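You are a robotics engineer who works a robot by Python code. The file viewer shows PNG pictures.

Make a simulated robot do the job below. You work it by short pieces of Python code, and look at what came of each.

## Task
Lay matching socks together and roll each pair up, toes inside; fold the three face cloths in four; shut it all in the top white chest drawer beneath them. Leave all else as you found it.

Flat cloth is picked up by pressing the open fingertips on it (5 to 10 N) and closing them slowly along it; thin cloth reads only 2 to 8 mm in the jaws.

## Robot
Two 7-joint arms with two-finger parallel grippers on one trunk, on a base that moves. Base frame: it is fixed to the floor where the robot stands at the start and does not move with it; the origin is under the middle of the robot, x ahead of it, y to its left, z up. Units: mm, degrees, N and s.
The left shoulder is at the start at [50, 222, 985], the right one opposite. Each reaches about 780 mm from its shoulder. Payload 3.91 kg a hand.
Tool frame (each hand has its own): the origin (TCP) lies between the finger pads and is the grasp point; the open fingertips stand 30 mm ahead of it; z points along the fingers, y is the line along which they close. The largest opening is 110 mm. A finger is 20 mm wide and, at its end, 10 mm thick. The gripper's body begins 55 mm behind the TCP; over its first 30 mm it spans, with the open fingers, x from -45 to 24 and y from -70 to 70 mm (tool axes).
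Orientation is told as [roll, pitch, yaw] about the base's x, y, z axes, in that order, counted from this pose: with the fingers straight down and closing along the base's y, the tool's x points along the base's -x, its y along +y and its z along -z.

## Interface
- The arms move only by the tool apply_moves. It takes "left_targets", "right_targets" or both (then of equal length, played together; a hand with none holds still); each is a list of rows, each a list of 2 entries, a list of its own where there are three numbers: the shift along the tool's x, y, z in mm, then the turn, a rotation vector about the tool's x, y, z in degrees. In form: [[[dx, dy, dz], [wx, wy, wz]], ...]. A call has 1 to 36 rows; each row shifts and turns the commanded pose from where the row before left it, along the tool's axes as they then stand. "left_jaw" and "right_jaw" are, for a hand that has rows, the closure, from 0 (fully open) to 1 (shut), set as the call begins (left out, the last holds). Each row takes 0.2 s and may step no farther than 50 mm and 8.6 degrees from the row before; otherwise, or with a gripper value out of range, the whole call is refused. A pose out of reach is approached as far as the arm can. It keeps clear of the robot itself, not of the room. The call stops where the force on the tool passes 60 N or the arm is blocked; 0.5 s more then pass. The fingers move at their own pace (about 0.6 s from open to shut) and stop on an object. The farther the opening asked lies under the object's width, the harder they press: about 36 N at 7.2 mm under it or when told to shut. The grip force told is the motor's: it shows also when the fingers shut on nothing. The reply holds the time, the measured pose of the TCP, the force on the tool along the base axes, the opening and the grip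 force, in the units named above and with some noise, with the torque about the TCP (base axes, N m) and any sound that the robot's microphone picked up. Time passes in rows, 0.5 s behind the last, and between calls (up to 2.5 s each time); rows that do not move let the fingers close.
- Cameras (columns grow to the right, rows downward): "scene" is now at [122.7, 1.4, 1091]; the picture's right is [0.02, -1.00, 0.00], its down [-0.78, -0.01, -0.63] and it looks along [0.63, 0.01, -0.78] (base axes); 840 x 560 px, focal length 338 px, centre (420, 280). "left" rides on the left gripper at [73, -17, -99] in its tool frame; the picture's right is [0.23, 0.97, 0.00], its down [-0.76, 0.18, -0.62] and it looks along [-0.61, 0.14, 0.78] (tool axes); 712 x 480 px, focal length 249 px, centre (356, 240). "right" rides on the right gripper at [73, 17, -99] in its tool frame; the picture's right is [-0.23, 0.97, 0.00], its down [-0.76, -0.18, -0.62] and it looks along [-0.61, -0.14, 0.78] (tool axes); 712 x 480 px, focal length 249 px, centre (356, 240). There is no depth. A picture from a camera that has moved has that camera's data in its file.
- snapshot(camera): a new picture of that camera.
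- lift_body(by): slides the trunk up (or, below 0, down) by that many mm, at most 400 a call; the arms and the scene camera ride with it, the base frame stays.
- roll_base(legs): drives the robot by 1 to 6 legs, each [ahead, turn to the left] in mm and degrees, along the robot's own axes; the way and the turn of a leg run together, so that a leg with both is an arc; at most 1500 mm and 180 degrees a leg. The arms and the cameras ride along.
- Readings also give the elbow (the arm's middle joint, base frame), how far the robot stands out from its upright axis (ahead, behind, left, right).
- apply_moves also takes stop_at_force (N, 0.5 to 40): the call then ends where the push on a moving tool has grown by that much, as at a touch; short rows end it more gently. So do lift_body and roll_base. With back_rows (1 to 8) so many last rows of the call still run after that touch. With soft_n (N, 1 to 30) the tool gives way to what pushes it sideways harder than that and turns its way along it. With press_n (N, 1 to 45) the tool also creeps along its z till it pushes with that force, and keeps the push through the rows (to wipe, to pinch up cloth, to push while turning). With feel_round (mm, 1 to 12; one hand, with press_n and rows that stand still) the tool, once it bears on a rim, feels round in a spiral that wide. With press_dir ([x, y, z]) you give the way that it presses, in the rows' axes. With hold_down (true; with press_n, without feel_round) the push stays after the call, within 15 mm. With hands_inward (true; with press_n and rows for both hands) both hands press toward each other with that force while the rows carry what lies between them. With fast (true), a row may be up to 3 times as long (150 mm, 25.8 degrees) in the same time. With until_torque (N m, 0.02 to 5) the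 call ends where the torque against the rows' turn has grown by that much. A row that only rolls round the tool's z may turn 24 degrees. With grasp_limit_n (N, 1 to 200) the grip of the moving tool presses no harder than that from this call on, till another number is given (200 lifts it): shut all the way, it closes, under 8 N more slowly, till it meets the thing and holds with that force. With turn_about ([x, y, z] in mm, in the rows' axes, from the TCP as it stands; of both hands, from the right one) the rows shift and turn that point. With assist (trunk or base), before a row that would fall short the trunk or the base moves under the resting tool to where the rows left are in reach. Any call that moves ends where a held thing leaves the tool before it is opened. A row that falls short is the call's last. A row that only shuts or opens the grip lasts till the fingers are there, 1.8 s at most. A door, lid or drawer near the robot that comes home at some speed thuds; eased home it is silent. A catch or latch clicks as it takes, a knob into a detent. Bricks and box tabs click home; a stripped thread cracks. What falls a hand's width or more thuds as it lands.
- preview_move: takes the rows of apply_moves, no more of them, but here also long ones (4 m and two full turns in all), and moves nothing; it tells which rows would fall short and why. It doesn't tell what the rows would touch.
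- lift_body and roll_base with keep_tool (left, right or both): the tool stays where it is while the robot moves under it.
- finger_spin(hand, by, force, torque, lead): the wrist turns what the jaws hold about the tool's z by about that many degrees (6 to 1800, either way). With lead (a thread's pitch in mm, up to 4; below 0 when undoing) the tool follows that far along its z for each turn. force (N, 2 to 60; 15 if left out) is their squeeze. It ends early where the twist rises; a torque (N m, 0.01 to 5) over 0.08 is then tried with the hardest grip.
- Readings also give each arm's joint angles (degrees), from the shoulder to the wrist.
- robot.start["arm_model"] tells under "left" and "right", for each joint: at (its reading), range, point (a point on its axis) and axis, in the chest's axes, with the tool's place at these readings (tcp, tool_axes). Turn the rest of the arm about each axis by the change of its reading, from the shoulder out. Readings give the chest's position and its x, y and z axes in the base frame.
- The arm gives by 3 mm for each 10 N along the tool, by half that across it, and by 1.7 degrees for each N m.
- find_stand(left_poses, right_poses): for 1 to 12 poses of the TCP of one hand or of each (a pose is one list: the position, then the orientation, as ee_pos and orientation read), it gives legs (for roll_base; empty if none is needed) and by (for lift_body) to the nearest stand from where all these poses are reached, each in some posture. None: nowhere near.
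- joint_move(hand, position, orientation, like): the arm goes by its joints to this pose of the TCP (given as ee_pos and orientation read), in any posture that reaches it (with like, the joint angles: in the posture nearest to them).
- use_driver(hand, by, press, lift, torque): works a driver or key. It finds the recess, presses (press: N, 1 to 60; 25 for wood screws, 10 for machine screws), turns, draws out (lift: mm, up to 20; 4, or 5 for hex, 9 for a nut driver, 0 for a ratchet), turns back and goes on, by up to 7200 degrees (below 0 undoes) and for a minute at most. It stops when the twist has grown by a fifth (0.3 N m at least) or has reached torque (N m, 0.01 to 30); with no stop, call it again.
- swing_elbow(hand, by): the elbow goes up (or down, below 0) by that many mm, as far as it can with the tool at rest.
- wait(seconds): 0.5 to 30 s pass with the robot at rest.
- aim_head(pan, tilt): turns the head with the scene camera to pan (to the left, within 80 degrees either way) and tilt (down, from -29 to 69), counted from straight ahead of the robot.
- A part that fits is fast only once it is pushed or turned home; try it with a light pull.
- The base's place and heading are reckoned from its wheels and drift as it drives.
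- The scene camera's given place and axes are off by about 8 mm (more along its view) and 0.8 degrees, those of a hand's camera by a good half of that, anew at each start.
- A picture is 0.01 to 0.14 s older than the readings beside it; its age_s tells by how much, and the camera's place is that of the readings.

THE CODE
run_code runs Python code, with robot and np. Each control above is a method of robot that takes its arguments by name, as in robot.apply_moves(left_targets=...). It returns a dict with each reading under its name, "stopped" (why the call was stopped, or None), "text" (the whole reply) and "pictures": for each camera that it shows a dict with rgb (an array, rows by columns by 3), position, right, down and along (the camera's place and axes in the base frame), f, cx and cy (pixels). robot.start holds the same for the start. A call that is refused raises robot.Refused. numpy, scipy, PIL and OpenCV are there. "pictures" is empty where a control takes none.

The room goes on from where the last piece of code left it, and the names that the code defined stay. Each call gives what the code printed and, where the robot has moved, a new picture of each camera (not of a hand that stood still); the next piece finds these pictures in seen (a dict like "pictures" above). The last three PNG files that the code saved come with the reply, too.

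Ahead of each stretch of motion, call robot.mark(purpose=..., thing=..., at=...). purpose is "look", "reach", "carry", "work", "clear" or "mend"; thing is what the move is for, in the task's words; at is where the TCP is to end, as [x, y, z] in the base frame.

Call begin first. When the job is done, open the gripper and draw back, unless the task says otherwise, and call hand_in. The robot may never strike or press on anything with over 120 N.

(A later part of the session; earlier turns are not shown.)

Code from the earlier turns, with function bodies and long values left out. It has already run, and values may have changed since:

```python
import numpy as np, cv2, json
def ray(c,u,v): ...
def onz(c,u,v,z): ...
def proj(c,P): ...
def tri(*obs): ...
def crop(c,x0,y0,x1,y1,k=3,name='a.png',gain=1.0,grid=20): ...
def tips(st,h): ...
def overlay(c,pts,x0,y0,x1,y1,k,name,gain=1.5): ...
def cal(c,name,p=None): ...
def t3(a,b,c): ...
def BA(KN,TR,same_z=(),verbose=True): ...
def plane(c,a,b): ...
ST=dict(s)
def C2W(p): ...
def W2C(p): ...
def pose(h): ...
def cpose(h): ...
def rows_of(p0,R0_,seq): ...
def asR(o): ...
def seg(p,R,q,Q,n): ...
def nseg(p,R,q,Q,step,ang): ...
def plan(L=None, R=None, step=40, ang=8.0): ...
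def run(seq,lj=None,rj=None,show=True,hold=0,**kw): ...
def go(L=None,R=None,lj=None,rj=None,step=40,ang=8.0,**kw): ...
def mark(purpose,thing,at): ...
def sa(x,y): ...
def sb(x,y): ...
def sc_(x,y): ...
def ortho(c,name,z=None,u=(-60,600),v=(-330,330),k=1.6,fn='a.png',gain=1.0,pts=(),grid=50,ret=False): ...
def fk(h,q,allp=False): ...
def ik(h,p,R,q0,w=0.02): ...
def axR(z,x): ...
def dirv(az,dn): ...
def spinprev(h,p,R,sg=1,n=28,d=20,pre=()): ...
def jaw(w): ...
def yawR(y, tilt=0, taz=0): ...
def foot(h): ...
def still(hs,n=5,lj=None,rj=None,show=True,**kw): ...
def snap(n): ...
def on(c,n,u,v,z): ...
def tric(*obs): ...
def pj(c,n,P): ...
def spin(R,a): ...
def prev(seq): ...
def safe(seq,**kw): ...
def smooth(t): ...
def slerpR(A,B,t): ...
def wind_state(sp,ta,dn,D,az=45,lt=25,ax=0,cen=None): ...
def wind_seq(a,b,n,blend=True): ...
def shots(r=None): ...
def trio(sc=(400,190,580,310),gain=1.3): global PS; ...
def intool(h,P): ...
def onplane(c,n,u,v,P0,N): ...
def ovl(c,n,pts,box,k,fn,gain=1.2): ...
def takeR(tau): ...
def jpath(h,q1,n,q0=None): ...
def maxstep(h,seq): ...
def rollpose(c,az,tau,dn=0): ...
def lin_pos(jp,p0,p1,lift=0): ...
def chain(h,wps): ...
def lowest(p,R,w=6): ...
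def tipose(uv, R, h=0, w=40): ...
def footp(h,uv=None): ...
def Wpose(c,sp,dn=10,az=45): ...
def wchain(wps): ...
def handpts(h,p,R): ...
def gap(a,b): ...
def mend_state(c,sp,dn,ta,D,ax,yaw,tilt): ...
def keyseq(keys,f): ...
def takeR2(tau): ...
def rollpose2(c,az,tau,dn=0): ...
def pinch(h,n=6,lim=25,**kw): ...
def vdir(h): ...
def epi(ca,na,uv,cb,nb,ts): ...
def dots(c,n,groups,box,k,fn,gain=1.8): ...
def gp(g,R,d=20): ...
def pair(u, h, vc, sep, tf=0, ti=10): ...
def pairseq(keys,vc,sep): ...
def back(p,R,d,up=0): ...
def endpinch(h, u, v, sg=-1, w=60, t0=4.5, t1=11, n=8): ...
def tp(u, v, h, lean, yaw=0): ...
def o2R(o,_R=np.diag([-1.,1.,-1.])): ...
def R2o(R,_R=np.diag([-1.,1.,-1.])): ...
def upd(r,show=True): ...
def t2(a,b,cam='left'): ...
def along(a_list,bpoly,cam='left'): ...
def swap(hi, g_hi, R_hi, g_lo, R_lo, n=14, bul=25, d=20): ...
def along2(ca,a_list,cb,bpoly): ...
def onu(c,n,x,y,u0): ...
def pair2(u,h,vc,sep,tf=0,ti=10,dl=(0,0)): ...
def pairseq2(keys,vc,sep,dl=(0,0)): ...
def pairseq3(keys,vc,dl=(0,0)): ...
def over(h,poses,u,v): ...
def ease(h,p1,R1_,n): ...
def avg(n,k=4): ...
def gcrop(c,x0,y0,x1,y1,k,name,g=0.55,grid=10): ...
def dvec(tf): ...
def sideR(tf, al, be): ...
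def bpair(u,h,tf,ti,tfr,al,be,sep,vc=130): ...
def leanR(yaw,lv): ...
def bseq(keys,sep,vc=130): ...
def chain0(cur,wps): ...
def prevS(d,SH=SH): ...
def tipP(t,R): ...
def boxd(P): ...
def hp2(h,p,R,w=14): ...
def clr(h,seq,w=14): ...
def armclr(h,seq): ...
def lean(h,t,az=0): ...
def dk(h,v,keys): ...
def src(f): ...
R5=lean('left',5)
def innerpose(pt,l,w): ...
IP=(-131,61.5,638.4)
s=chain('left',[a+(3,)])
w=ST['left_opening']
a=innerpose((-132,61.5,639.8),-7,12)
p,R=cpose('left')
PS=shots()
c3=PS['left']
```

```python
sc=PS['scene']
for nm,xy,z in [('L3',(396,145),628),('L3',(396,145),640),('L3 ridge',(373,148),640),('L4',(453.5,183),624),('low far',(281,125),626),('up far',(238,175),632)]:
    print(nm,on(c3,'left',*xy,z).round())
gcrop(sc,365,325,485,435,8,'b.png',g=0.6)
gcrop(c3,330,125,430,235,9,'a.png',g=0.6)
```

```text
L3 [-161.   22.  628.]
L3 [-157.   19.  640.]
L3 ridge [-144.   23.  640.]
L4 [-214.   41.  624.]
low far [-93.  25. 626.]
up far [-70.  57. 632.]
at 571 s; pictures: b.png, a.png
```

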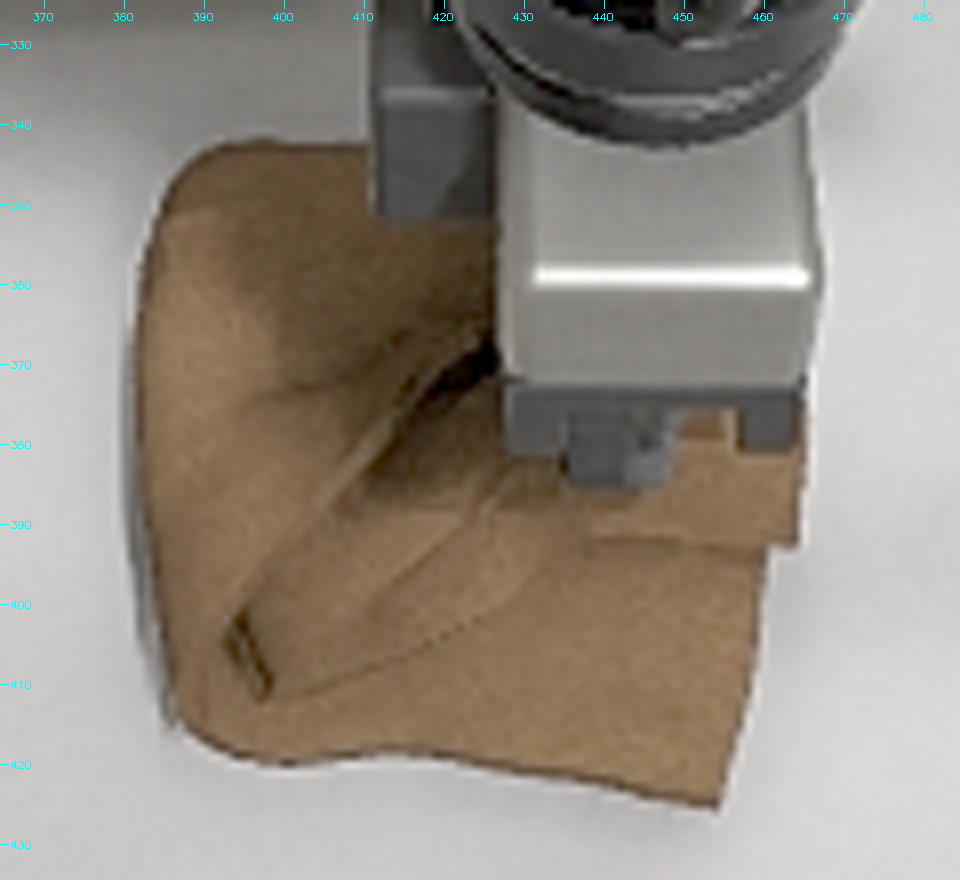

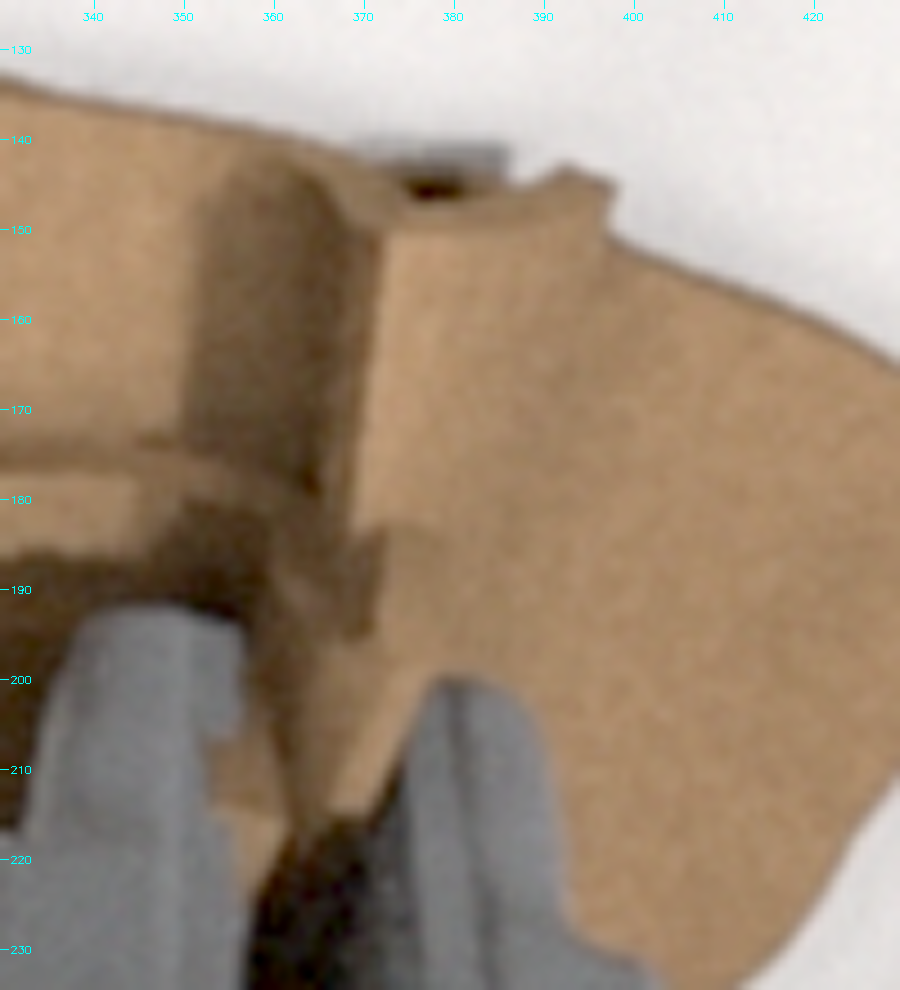

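```python
p,R=cpose('left')
s=chain('left',[(p+np.array([-5,-4,10.]),R,2),(p+np.array([-20,-14,12.]),R,3)]);print(clr('left',s))
r=run({'left':s})
PS=shots();c3=PS['left'];sc=PS['scene']
gcrop(c3,190,100,460,300,4,'a.png',g=0.5)
gcrop(sc,365,325,495,440,8,'b.png',g=0.6)
```

```text
{'panel': 37, 'fwall': 46, 'lwall': 132, 'rwall': 191, 'slab': 54, 'handle': 96}
t 572.6 stopped None
  left c [-159.8   42.2  696.4] o [ 7.  -0.1 90.3] F [2.3, 0.1, 0.5] open 8.9 gf 22.4 q [82, 4, -114, 94, -92, 67, 1]
  right c [-334.4 -169.3  805.9] o [ 89.9   0.  -28. ] F [-0.4, 0.3, -0.5] open 35.8 gf 0.0 q [-37, 102, -54, 124, -143, -71, -106]
at 573 s; pictures: scene, left, a.png, b.png
```

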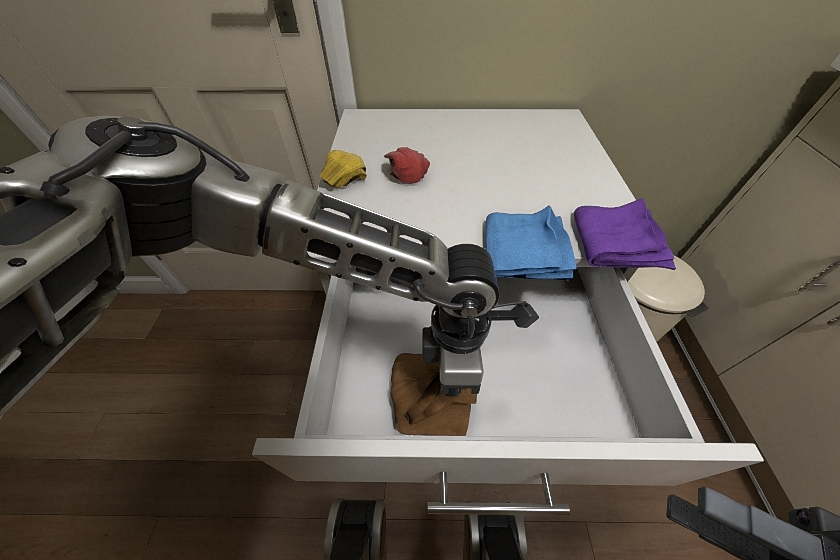

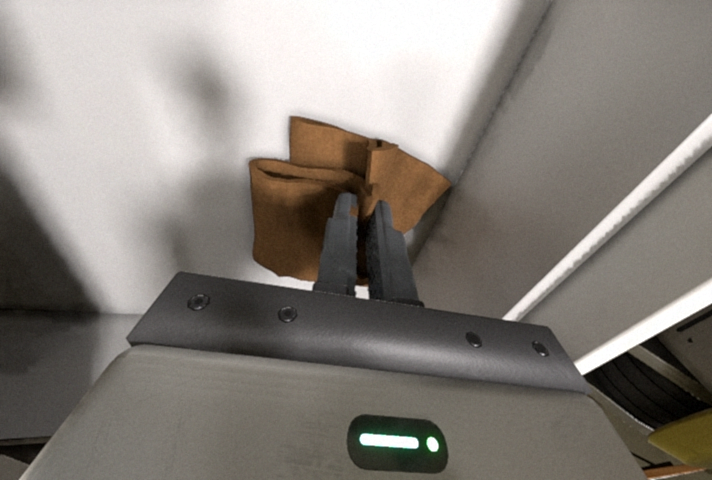

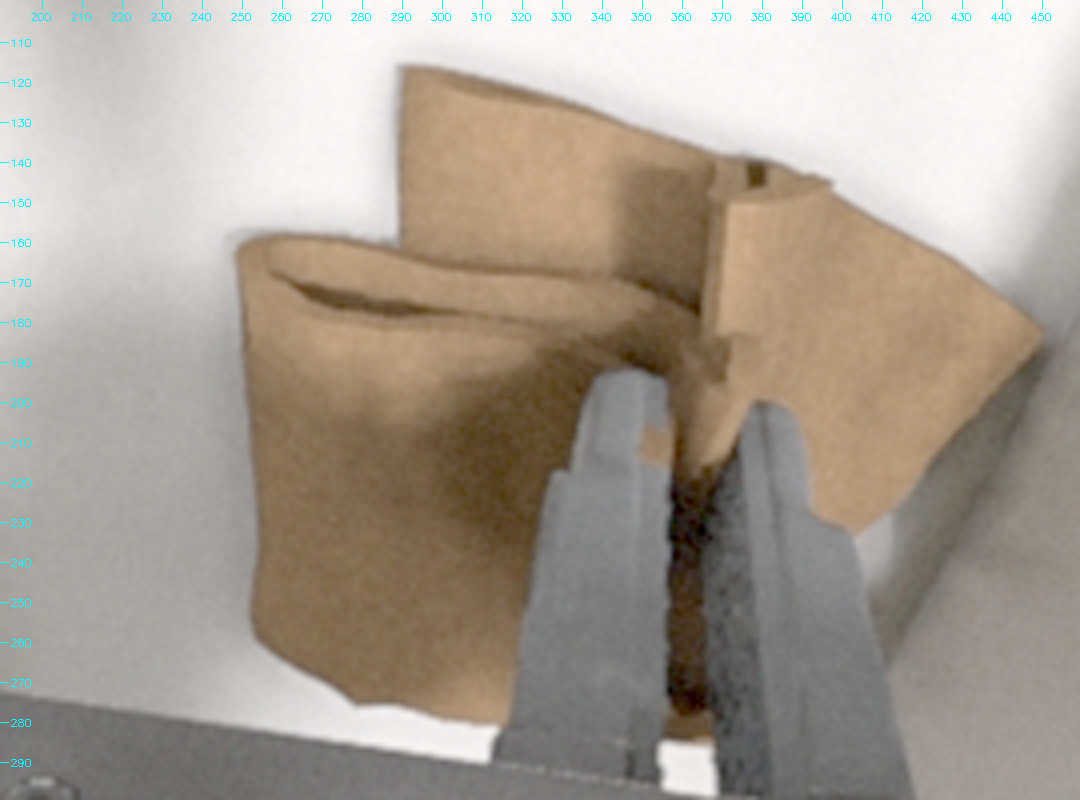

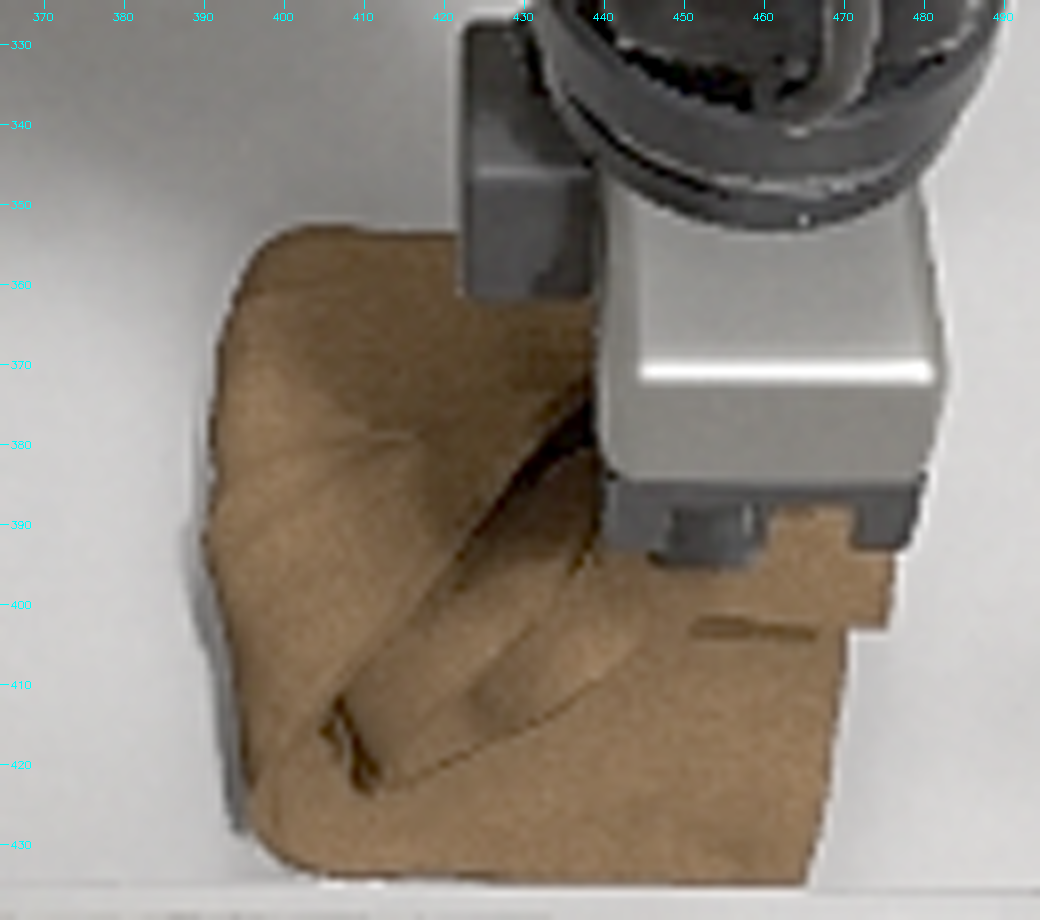

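```python
p,R=cpose('left')
r=run({'left':chain('left',[(p+np.array([-5,-2,-19.]),R,3)])},show=False)
p,R=cpose('left')
R0=lean('left',0)
s=chain('left',[(p+np.array([-8,0,3.]),R,2),(p+np.array([-6,2,30.]),R,2),(tipP((-125,70,770),R5),R5,4)])
print(clr('left',s,50))
r=run({'left':s},lj=jaw(50))
PS=shots();c3=PS['left'];sc=PS['scene']
ortho(PS['left'],'left',z=630,u=(-260,-20),v=(-40,200),k=3.8,fn='c.png',gain=1.2,grid=20)
gcrop(sc,365,325,495,440,8,'b.png',g=0.6)
```

```text
{'panel': 24, 'fwall': 26, 'lwall': 146, 'rwall': 186, 'slab': 77, 'handle': 65}
t 575.7 stopped None
  left c [-127.5   71.   800.1] o [-5.1  0.2 89.8] F [1.3, -1.8, -1.0] open 49.7 gf 0.2 q [98, 12, -109, 108, -93, 71, 7]
  right c [-334.4 -169.2  805.8] o [ 89.9   0.  -28. ] F [0.4, 0.8, 0.0] open 35.8 gf 0.1 q [-37, 102, -54, 124, -143, -71, -106]
at 576 s; pictures: scene, left, c.png, b.png
```

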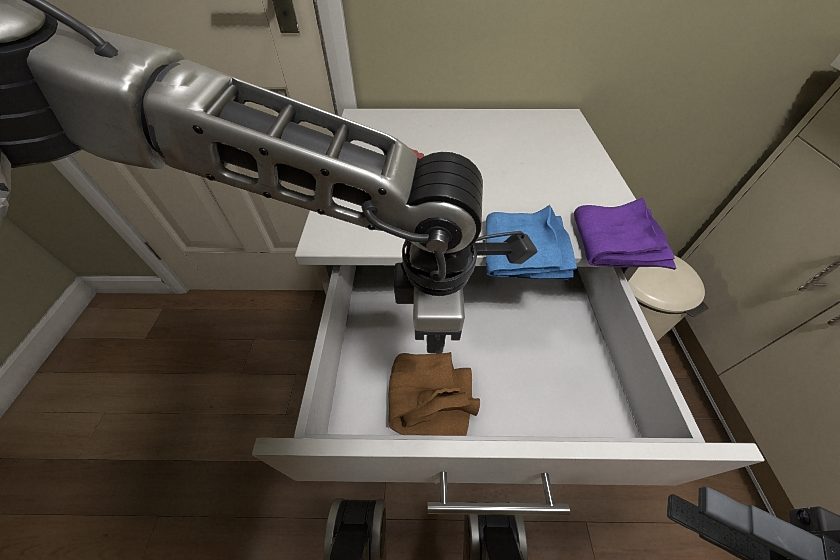

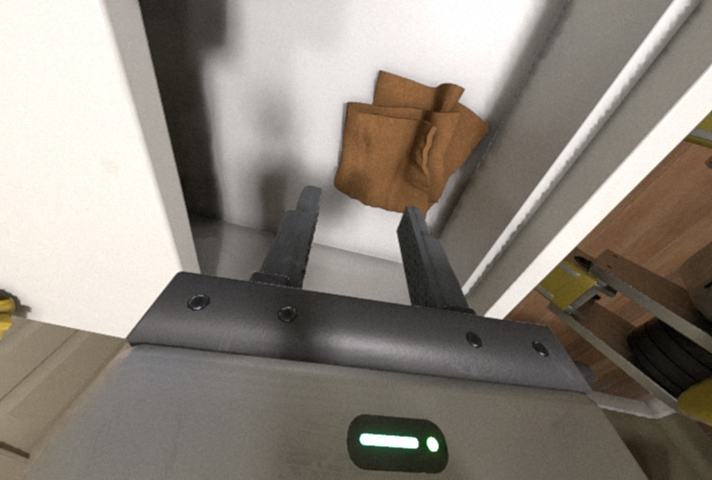

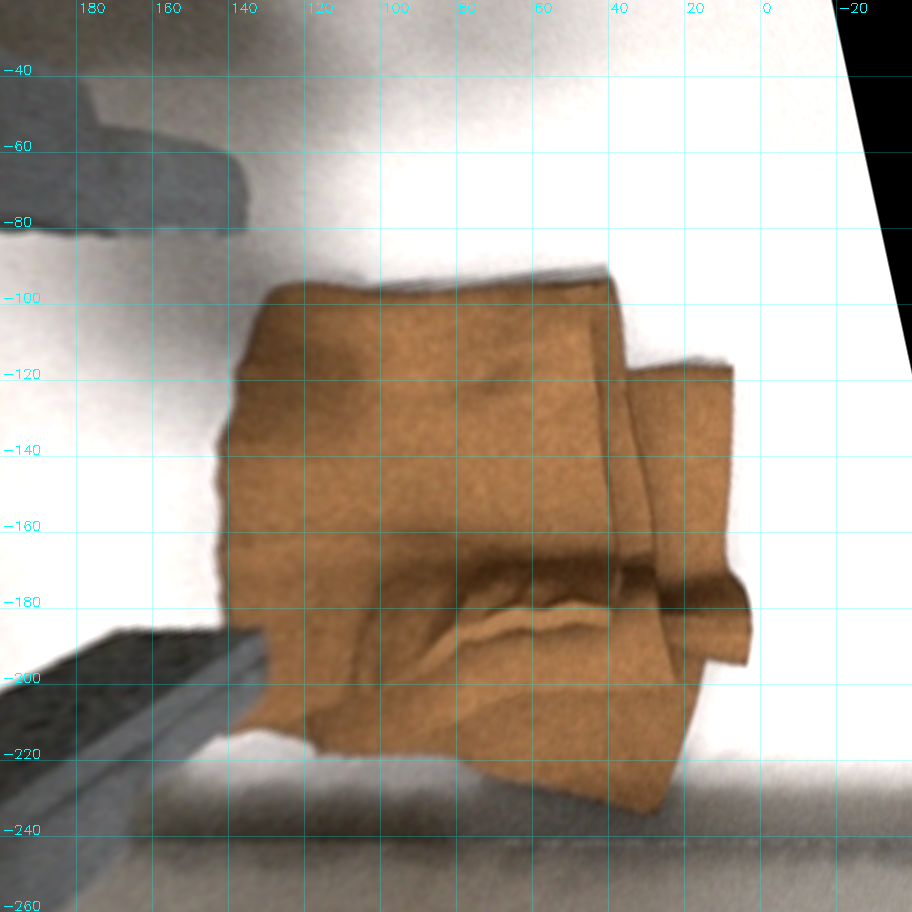

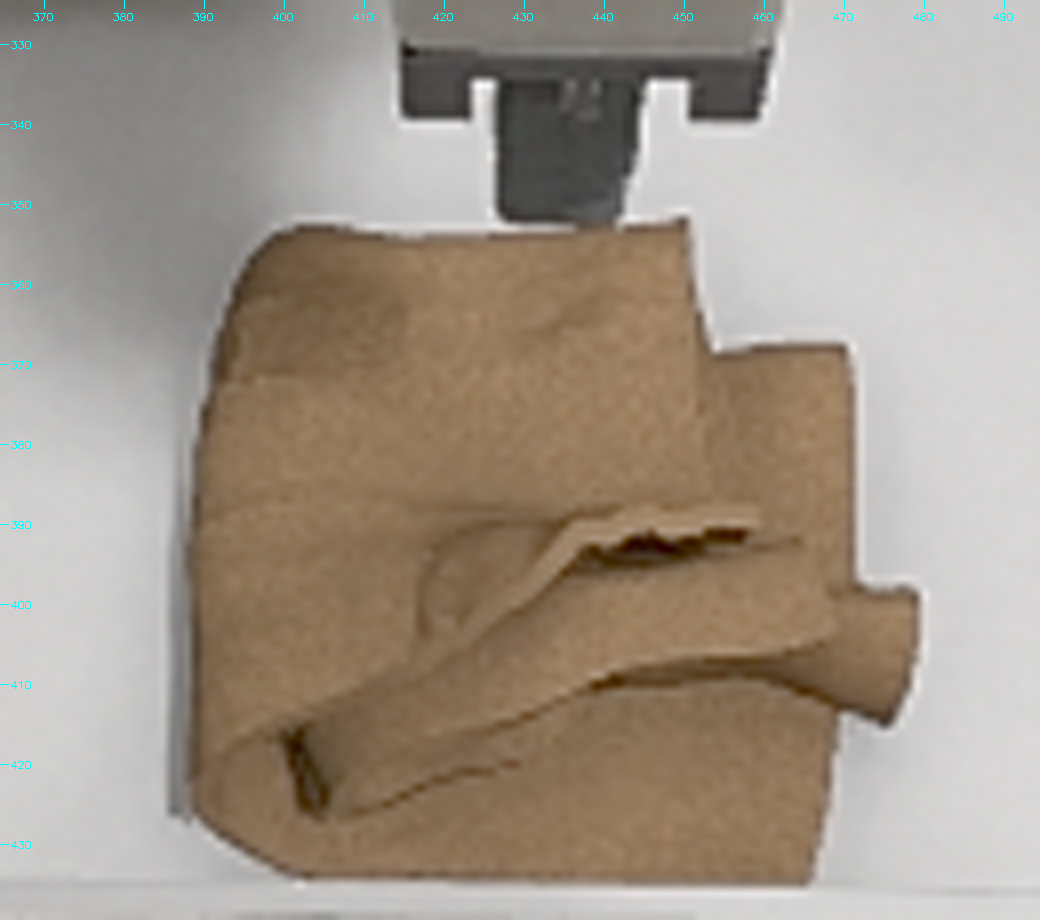

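```python
def avgc(n,k=5):
    cs=[shots()[n] for _ in range(k)];c=dict(cs[0]);c['rgb']=np.mean([x['rgb'].astype(float) for x in cs],0).astype(np.uint8);return c
c3=avgc('left');sc=avgc('scene')
gcrop(c3,390,65,500,185,9,'a.png',g=0.6)
for nm,xy,xy2 in [('L3 corner',(459,101),(476,415)),('L3 top',(464,88),(479.5,399)),('L2 corner',(458.5,113.5),(469,404)),('L1 corner',(437,126),(459.5,389)),('low far',(379,70.5),(470.3,367.5)),('up far',(347,102),(450.5,351.7))]:
    print(nm,tric((c3,'left',*xy),(sc,'scene',*xy2)))
```

```text
L3 corner (array([-193.7,   10.1,  636.2]), [3.2, 3.2])
L3 top (array([-182.5,    3.2,  668.1]), [1.5, 1.5])
L2 corner (array([-188.2,   19.8,  664.2]), [0.2, 0.2])
L1 corner (array([-171.5,   32.2,  676.5]), [1.5, 1.5])
low far (array([-115.5,    8. ,  628. ]), [0.4, 0.4])
up far (array([-92.2,  39.2, 636.6]), [1.8, 1.8])
at 576 s; pictures: a.png
```

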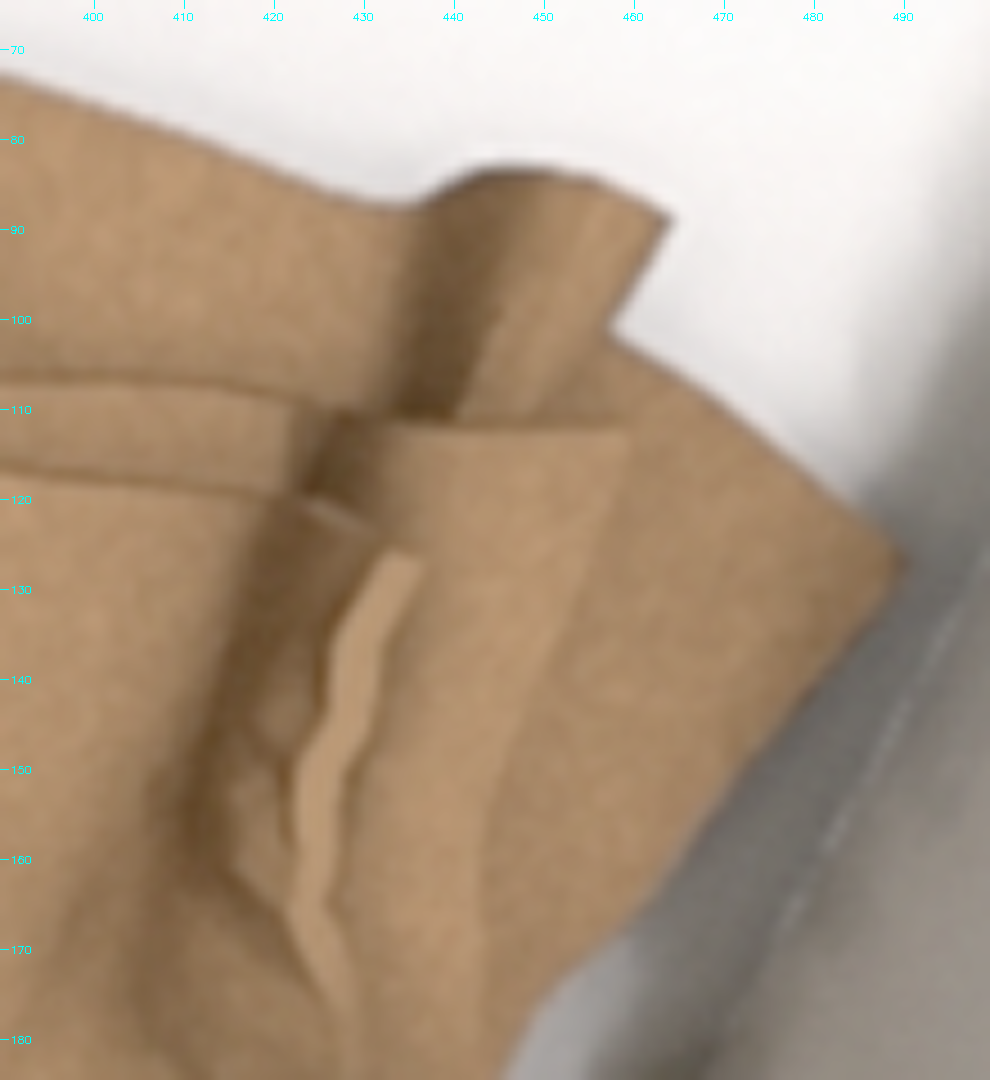

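```python
print(tric((c3,'left',464.5,89),(sc,'scene',476,415)))
R0=lean('left',-8)
s=chain('left',[(tipP((-135,52,700),lean('left',-3)),lean('left',-3),3),(tipP((-143,48,655),R0),R0,3)])
print(clr('left',s,14))
r=safe({'left':s},lj=jaw(4))
c3=avgc('left',3);sc=avgc('scene',3)
gcrop(c3,300,110,470,290,5.5,'a.png',g=0.5)
gcrop(sc,385,345,495,440,9,'b.png',g=0.55)
```

```text
(array([-193.8,    4.9,  631.7]), [1.5, 1.5])
{'panel': 59, 'fwall': 54, 'lwall': 139, 'rwall': 194, 'slab': 48, 'handle': 104}
t 577.3 stopped None
  left c [-139.2   47.5  684.2] o [ 8.2  0.1 90.3] F [0.5, 0.4, 1.8] open 9.4 gf 0.1 q [81, 5, -113, 88, -90, 66, -5]
  right c [-334.4 -169.2  805.9] o [ 89.9   0.  -28. ] F [-0.6, 0.8, -0.2] open 35.8 gf 0.1 q [-37, 102, -54, 124, -143, -71, -106]
at 577 s; pictures: scene, left, a.png, b.png
```

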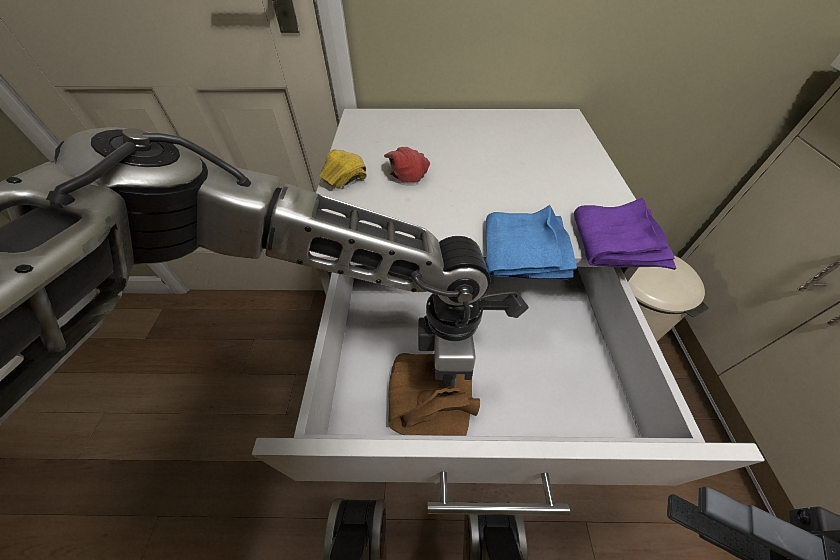

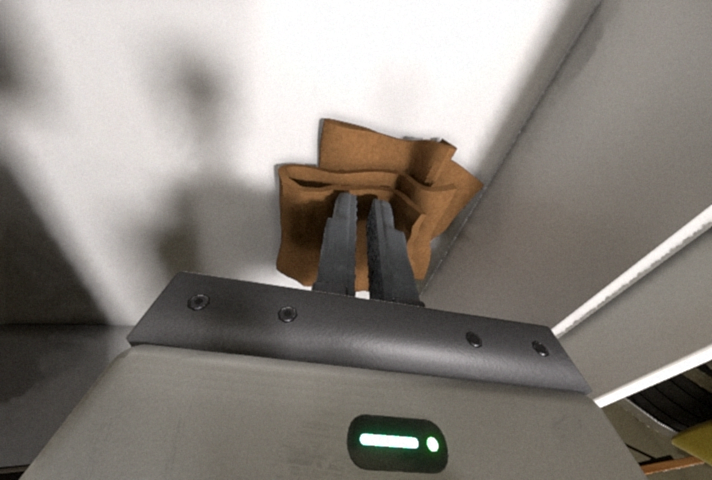

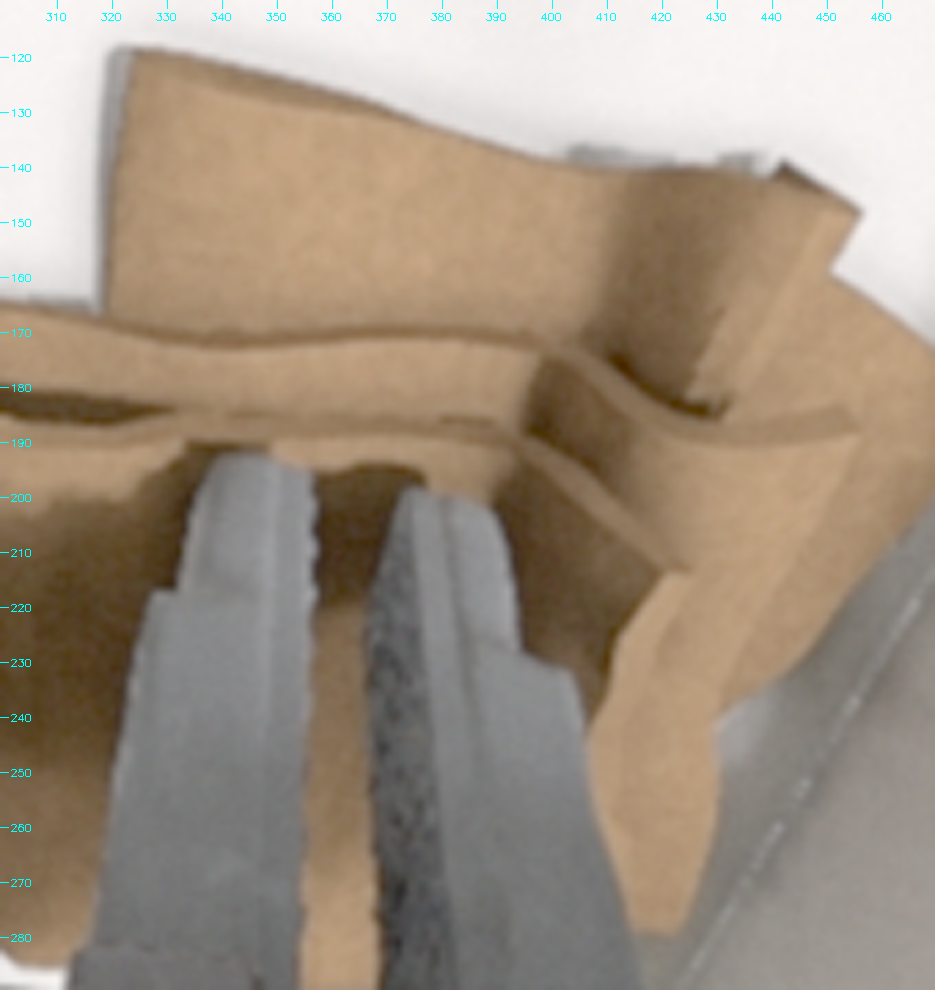

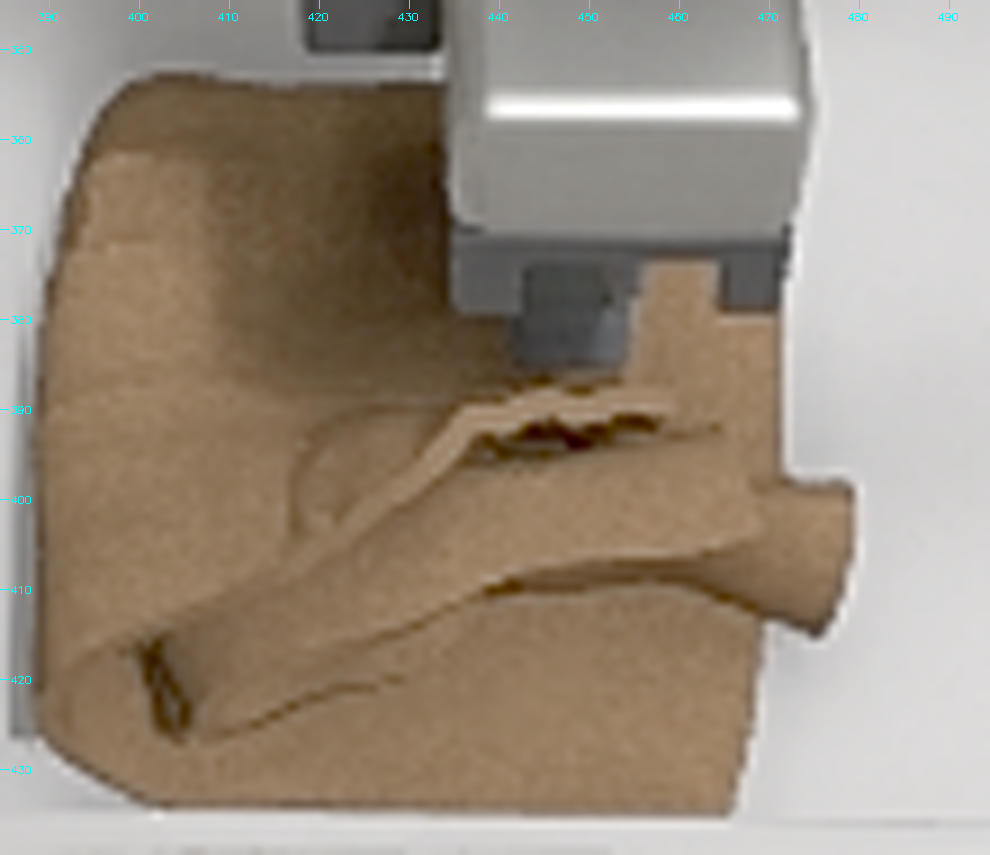

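```python
R0=lean('left',-3)
r=run({'left':chain('left',[(tipP((-140,48,644),R0),R0,2),(tipP((-140,48,632),R0),R0,4)])},stop_at_force=5)
p,R=cpose('left');print(p+30*R[:,2])
s=chain('left',[(p+np.array([40,8,0.]),R0,5)]);print(clr('left',s))
r=run({'left':s})
c3=avgc('left',3);sc=avgc('scene',3)
gcrop(c3,260,100,490,300,4.5,'a.png',g=0.5)
gcrop(sc,370,320,490,430,8,'b.png',g=0.55)
```

```text
t 579.2 stopped stopped in row 6 (left hand): the force on the tool changed by as much as was asked; the commanded pose now lies on the row's line, as far along as the tool got
  left c [-138.2   47.9  666. ] o [ 2.8 -0.2 89.8] F [1.3, -1.3, 4.5] open 3.6 gf 0.1 q [80, 4, -116, 90, -98, 63, 0]
  right c [-334.5 -169.2  805.8] o [ 89.9   0.  -28. ] F [-0.6, 0.8, -0.2] open 35.8 gf 0.0 q [-37, 102, -54, 124, -143, -71, -106]
   stopped in row 6 (left hand): the force on the tool changed by as much as was asked; the commanded pose now lies on the row's line, as far along as the tool got
[-139.6   48.   636. ]
{'panel': 62, 'fwall': 49, 'lwall': 131, 'rwall': 193, 'slab': 16, 'handle': 92}
t 580.6 stopped None
  left c [-98.7  55.5 666.7] o [ 3.  -0.1 90.2] F [-0.8, -1.9, 4.0] open 3.6 gf 0.0 q [80, 5, -115, 82, -94, 64, -9]
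  right c [-334.5 -169.3  805.9] o [ 89.9   0.  -28. ] F [-0.6, 0.8, -0.1] open 35.8 gf 0.2 q [-37, 102, -54, 124, -143, -71, -106]
at 581 s; pictures: scene, left, a.png, b.png
```

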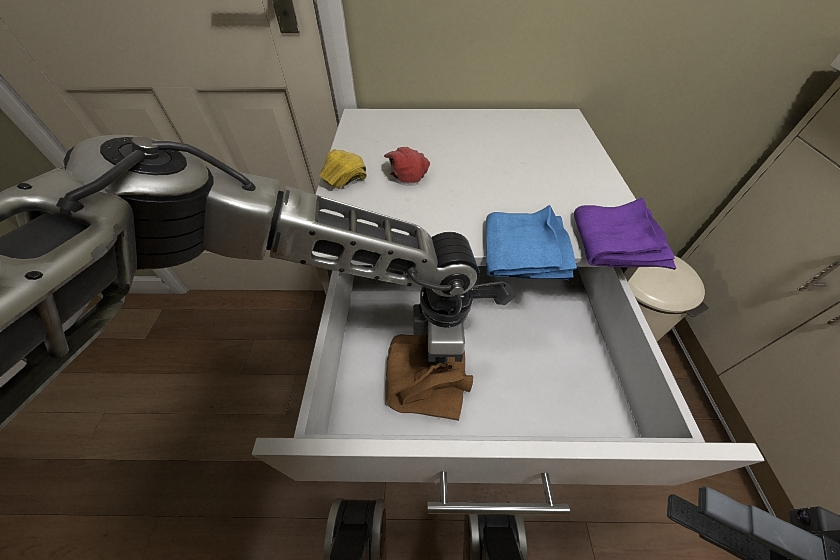

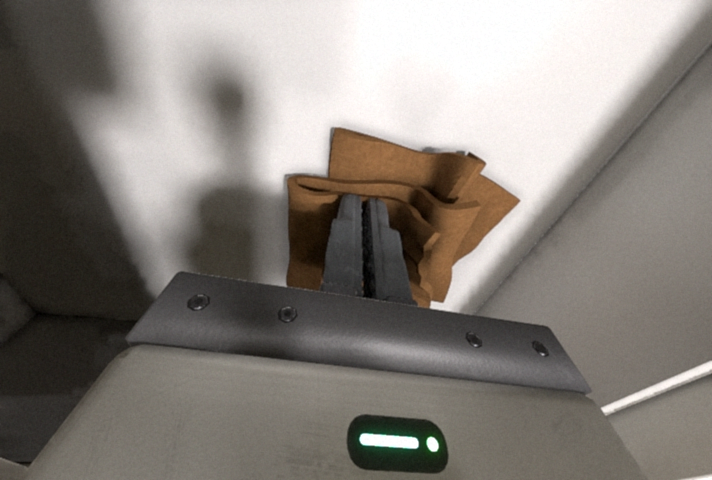

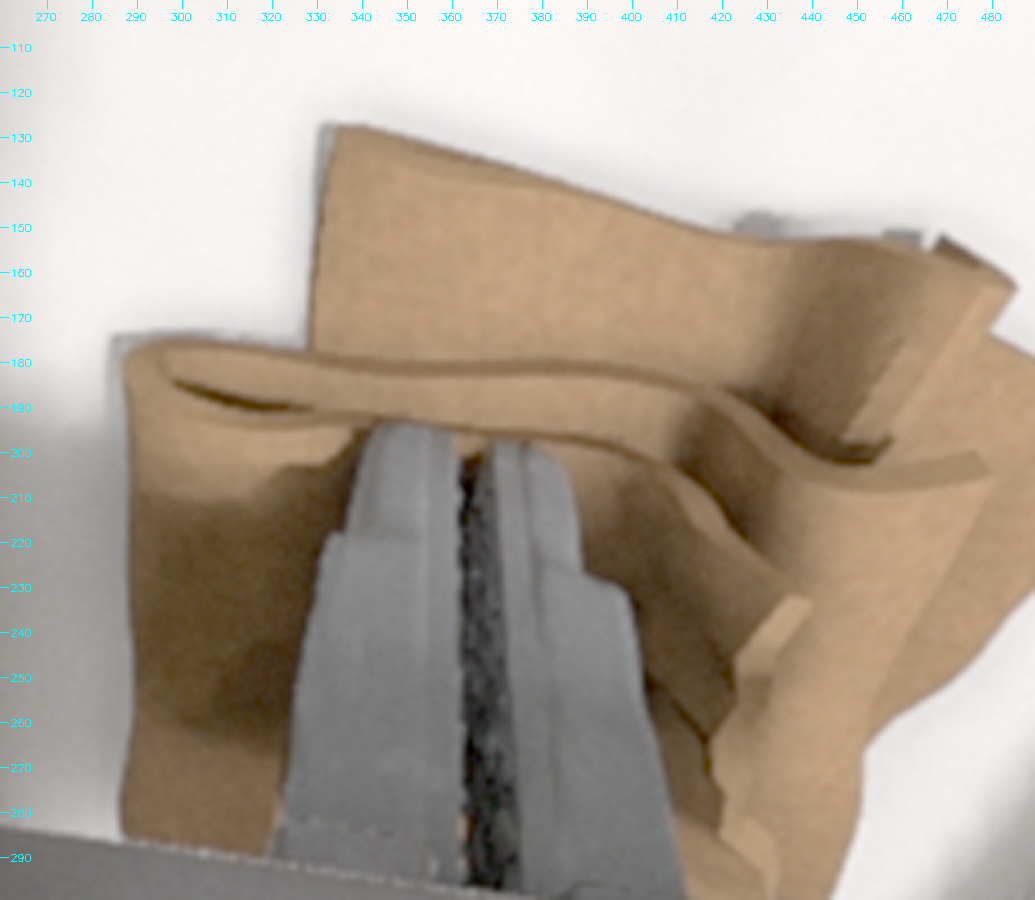

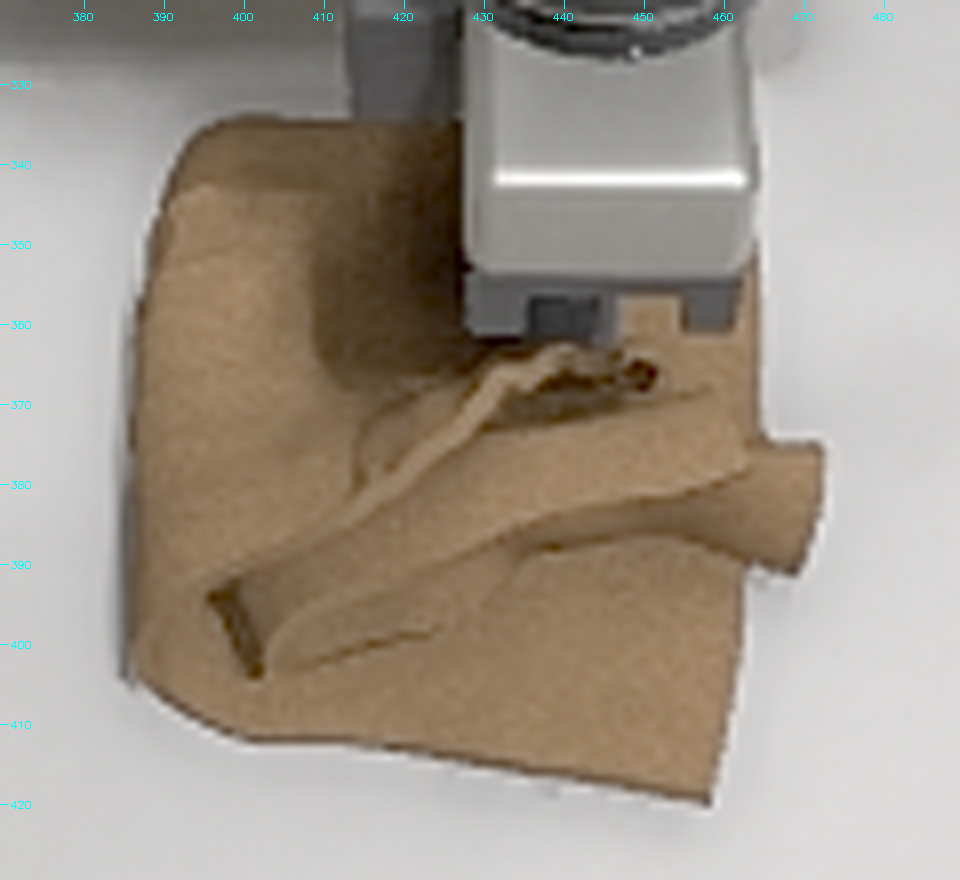

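```python
print('L3 corner',tric((c3,'left',469,152),(sc,'scene',469.3,391.3)),'L3 top',tric((c3,'left',485,164),(sc,'scene',472.7,375.5)),'L2',tric((c3,'left',479.5,205),(sc,'scene',463,377.5)))
R0=lean('left',0)
s=chain('left',[(tipP((-104,48,672),lean('left',-2)),lean('left',-2),2),(tipP((-120,30,692),R0),R0,2),(tipP((-140,27,690),R0),R0,2),(tipP((-141,27,668),R0),R0,2)])
print(clr('left',s,44))
r=run({'left':s[:2]},show=False)
r=run({'left':s[2:]},lj=jaw(44))
c3=avgc('left',3)
gcrop(c3,260,110,460,290,5,'a.png',g=0.5)
```

```text
L3 corner (array([-154.3,   12.3,  624.1]), [0.3, 0.3]) L3 top (array([-143.3,    8.6,  659.1]), [1.6, 1.6]) L2 (array([-148.6,   25.2,  664.2]), [0.8, 0.8])
{'panel': 49, 'fwall': 48, 'lwall': 135, 'rwall': 178, 'slab': 20, 'handle': 99}
t 583.1 stopped None
  left c [-141.1   26.3  697.9] o [ 0.  -0.1 90.1] F [0.9, -0.7, 2.2] open 43.9 gf 0.1 q [84, 1, -114, 92, -98, 66, 5]
  right c [-334.4 -169.2  805.9] o [ 89.9   0.  -28. ] F [-0.4, 0.1, -0.3] open 35.8 gf 0.1 q [-37, 102, -54, 124, -143, -71, -106]
at 583 s; pictures: scene, left, a.png
```

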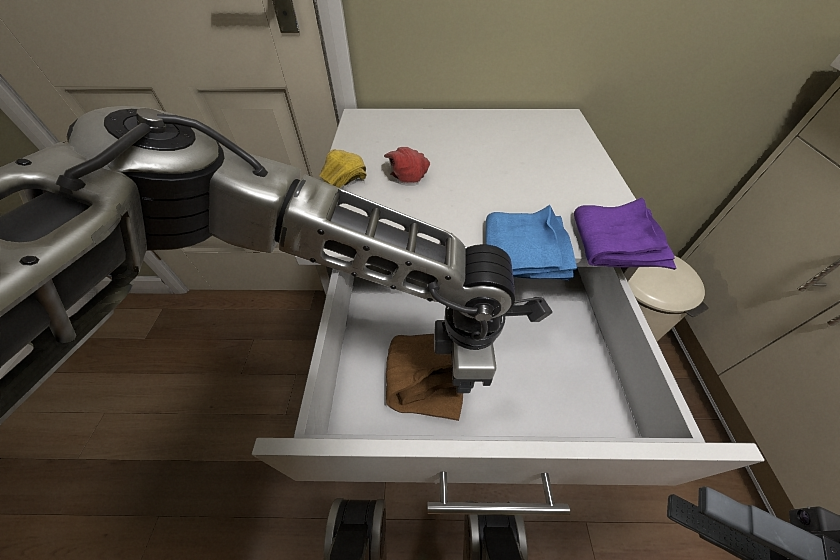

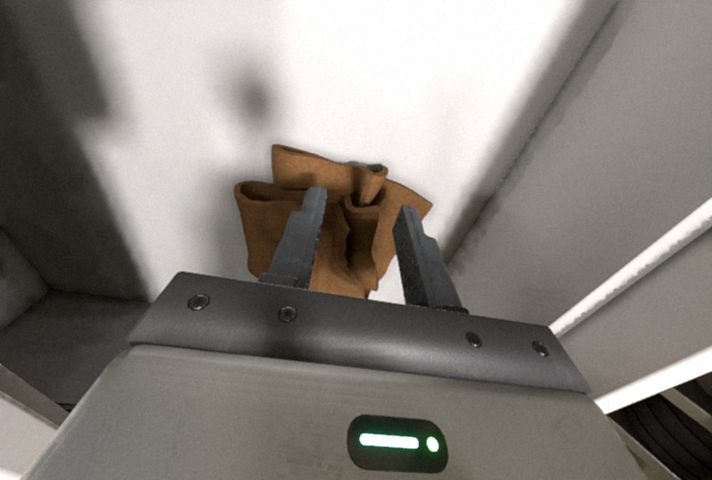

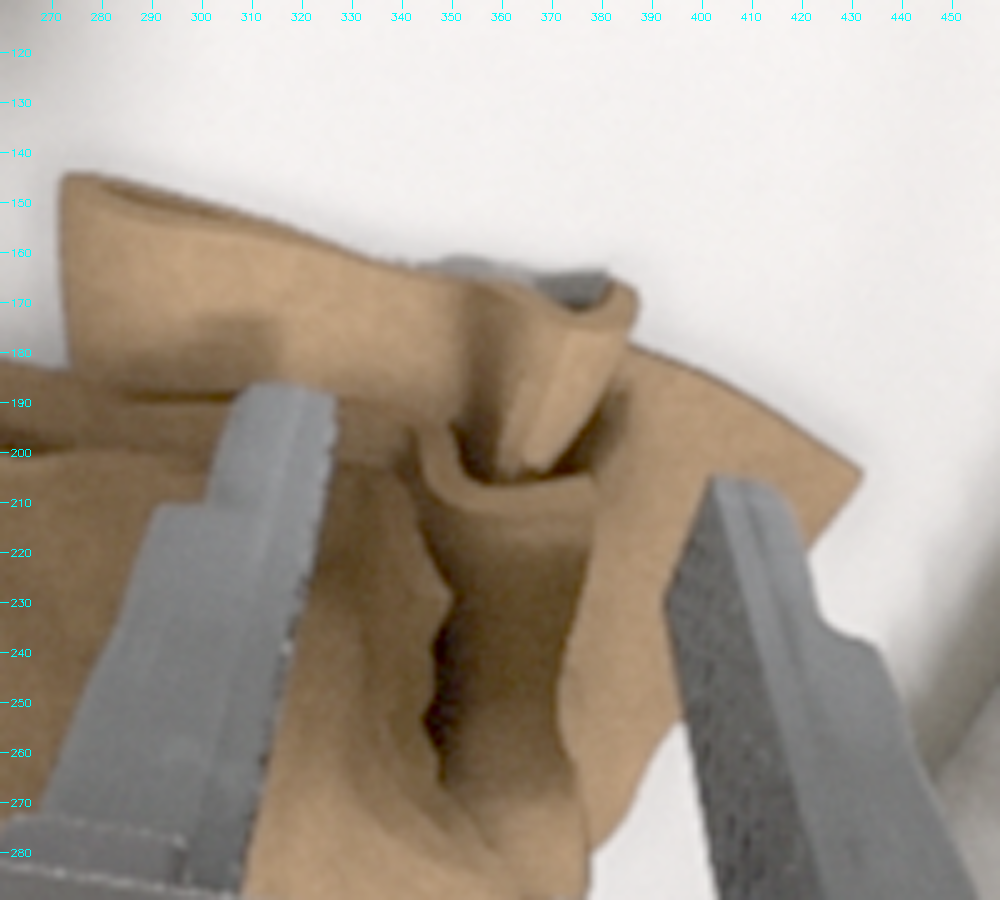

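```python
run({'left':chain('left',[(tipP((-140,26,647),R0),R0,2)])},show=False)
r=still(['left'],5,lj=jaw(6),grasp_limit_n=10)
K=[((-141,26,668),-8,2),((-152,25,676),-20,2),((-162,24,674),-30,2)]
s=chain('left',[(tipP(t,lean('left',l)),lean('left',l),n) for t,l,n in K])
print(clr('left',s),armclr('left',s))
r=safe({'left':s})
c3=avgc('left',3);sc=avgc('scene',3)
gcrop(c3,240,100,480,300,4.2,'a.png',g=0.5)
gcrop(sc,370,320,490,440,8,'b.png',g=0.55)
```

```text
t 587.5 stopped None
  left c [-139.8   25.7  676.5] o [ 0.1  0.  90.1] F [0.6, -1.1, 1.1] open 10.6 gf 6.5 q [81, 0, -116, 90, -100, 65, 4]
  right c [-334.4 -169.2  805.9] o [ 89.9   0.  -28. ] F [-0.2, 0.1, -0.5] open 35.8 gf 0.2 q [-37, 102, -54, 124, -143, -71, -106]
{'panel': 55, 'fwall': 50, 'lwall': 161, 'rwall': 169, 'slab': 25, 'handle': 100} (96, array([  74.,   -1., -104.,   68.,  -72.,   82.,  -24.]), array([-150.,  278.,  961.]))
t 589.2 stopped None
  left c [-147.5   23.5  700.8] o [30.1  0.2 89.7] F [0.6, 1.1, 1.5] open 10.6 gf 7.1 q [74, -1, -105, 68, -71, 82, -24]
  right c [-334.4 -169.3  805.8] o [ 89.9   0.  -28. ] F [-0.2, 0.0, -0.5] open 35.8 gf 0.1 q [-37, 102, -54, 124, -143, -71, -106]
at 589 s; pictures: scene, left, a.png, b.png
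```

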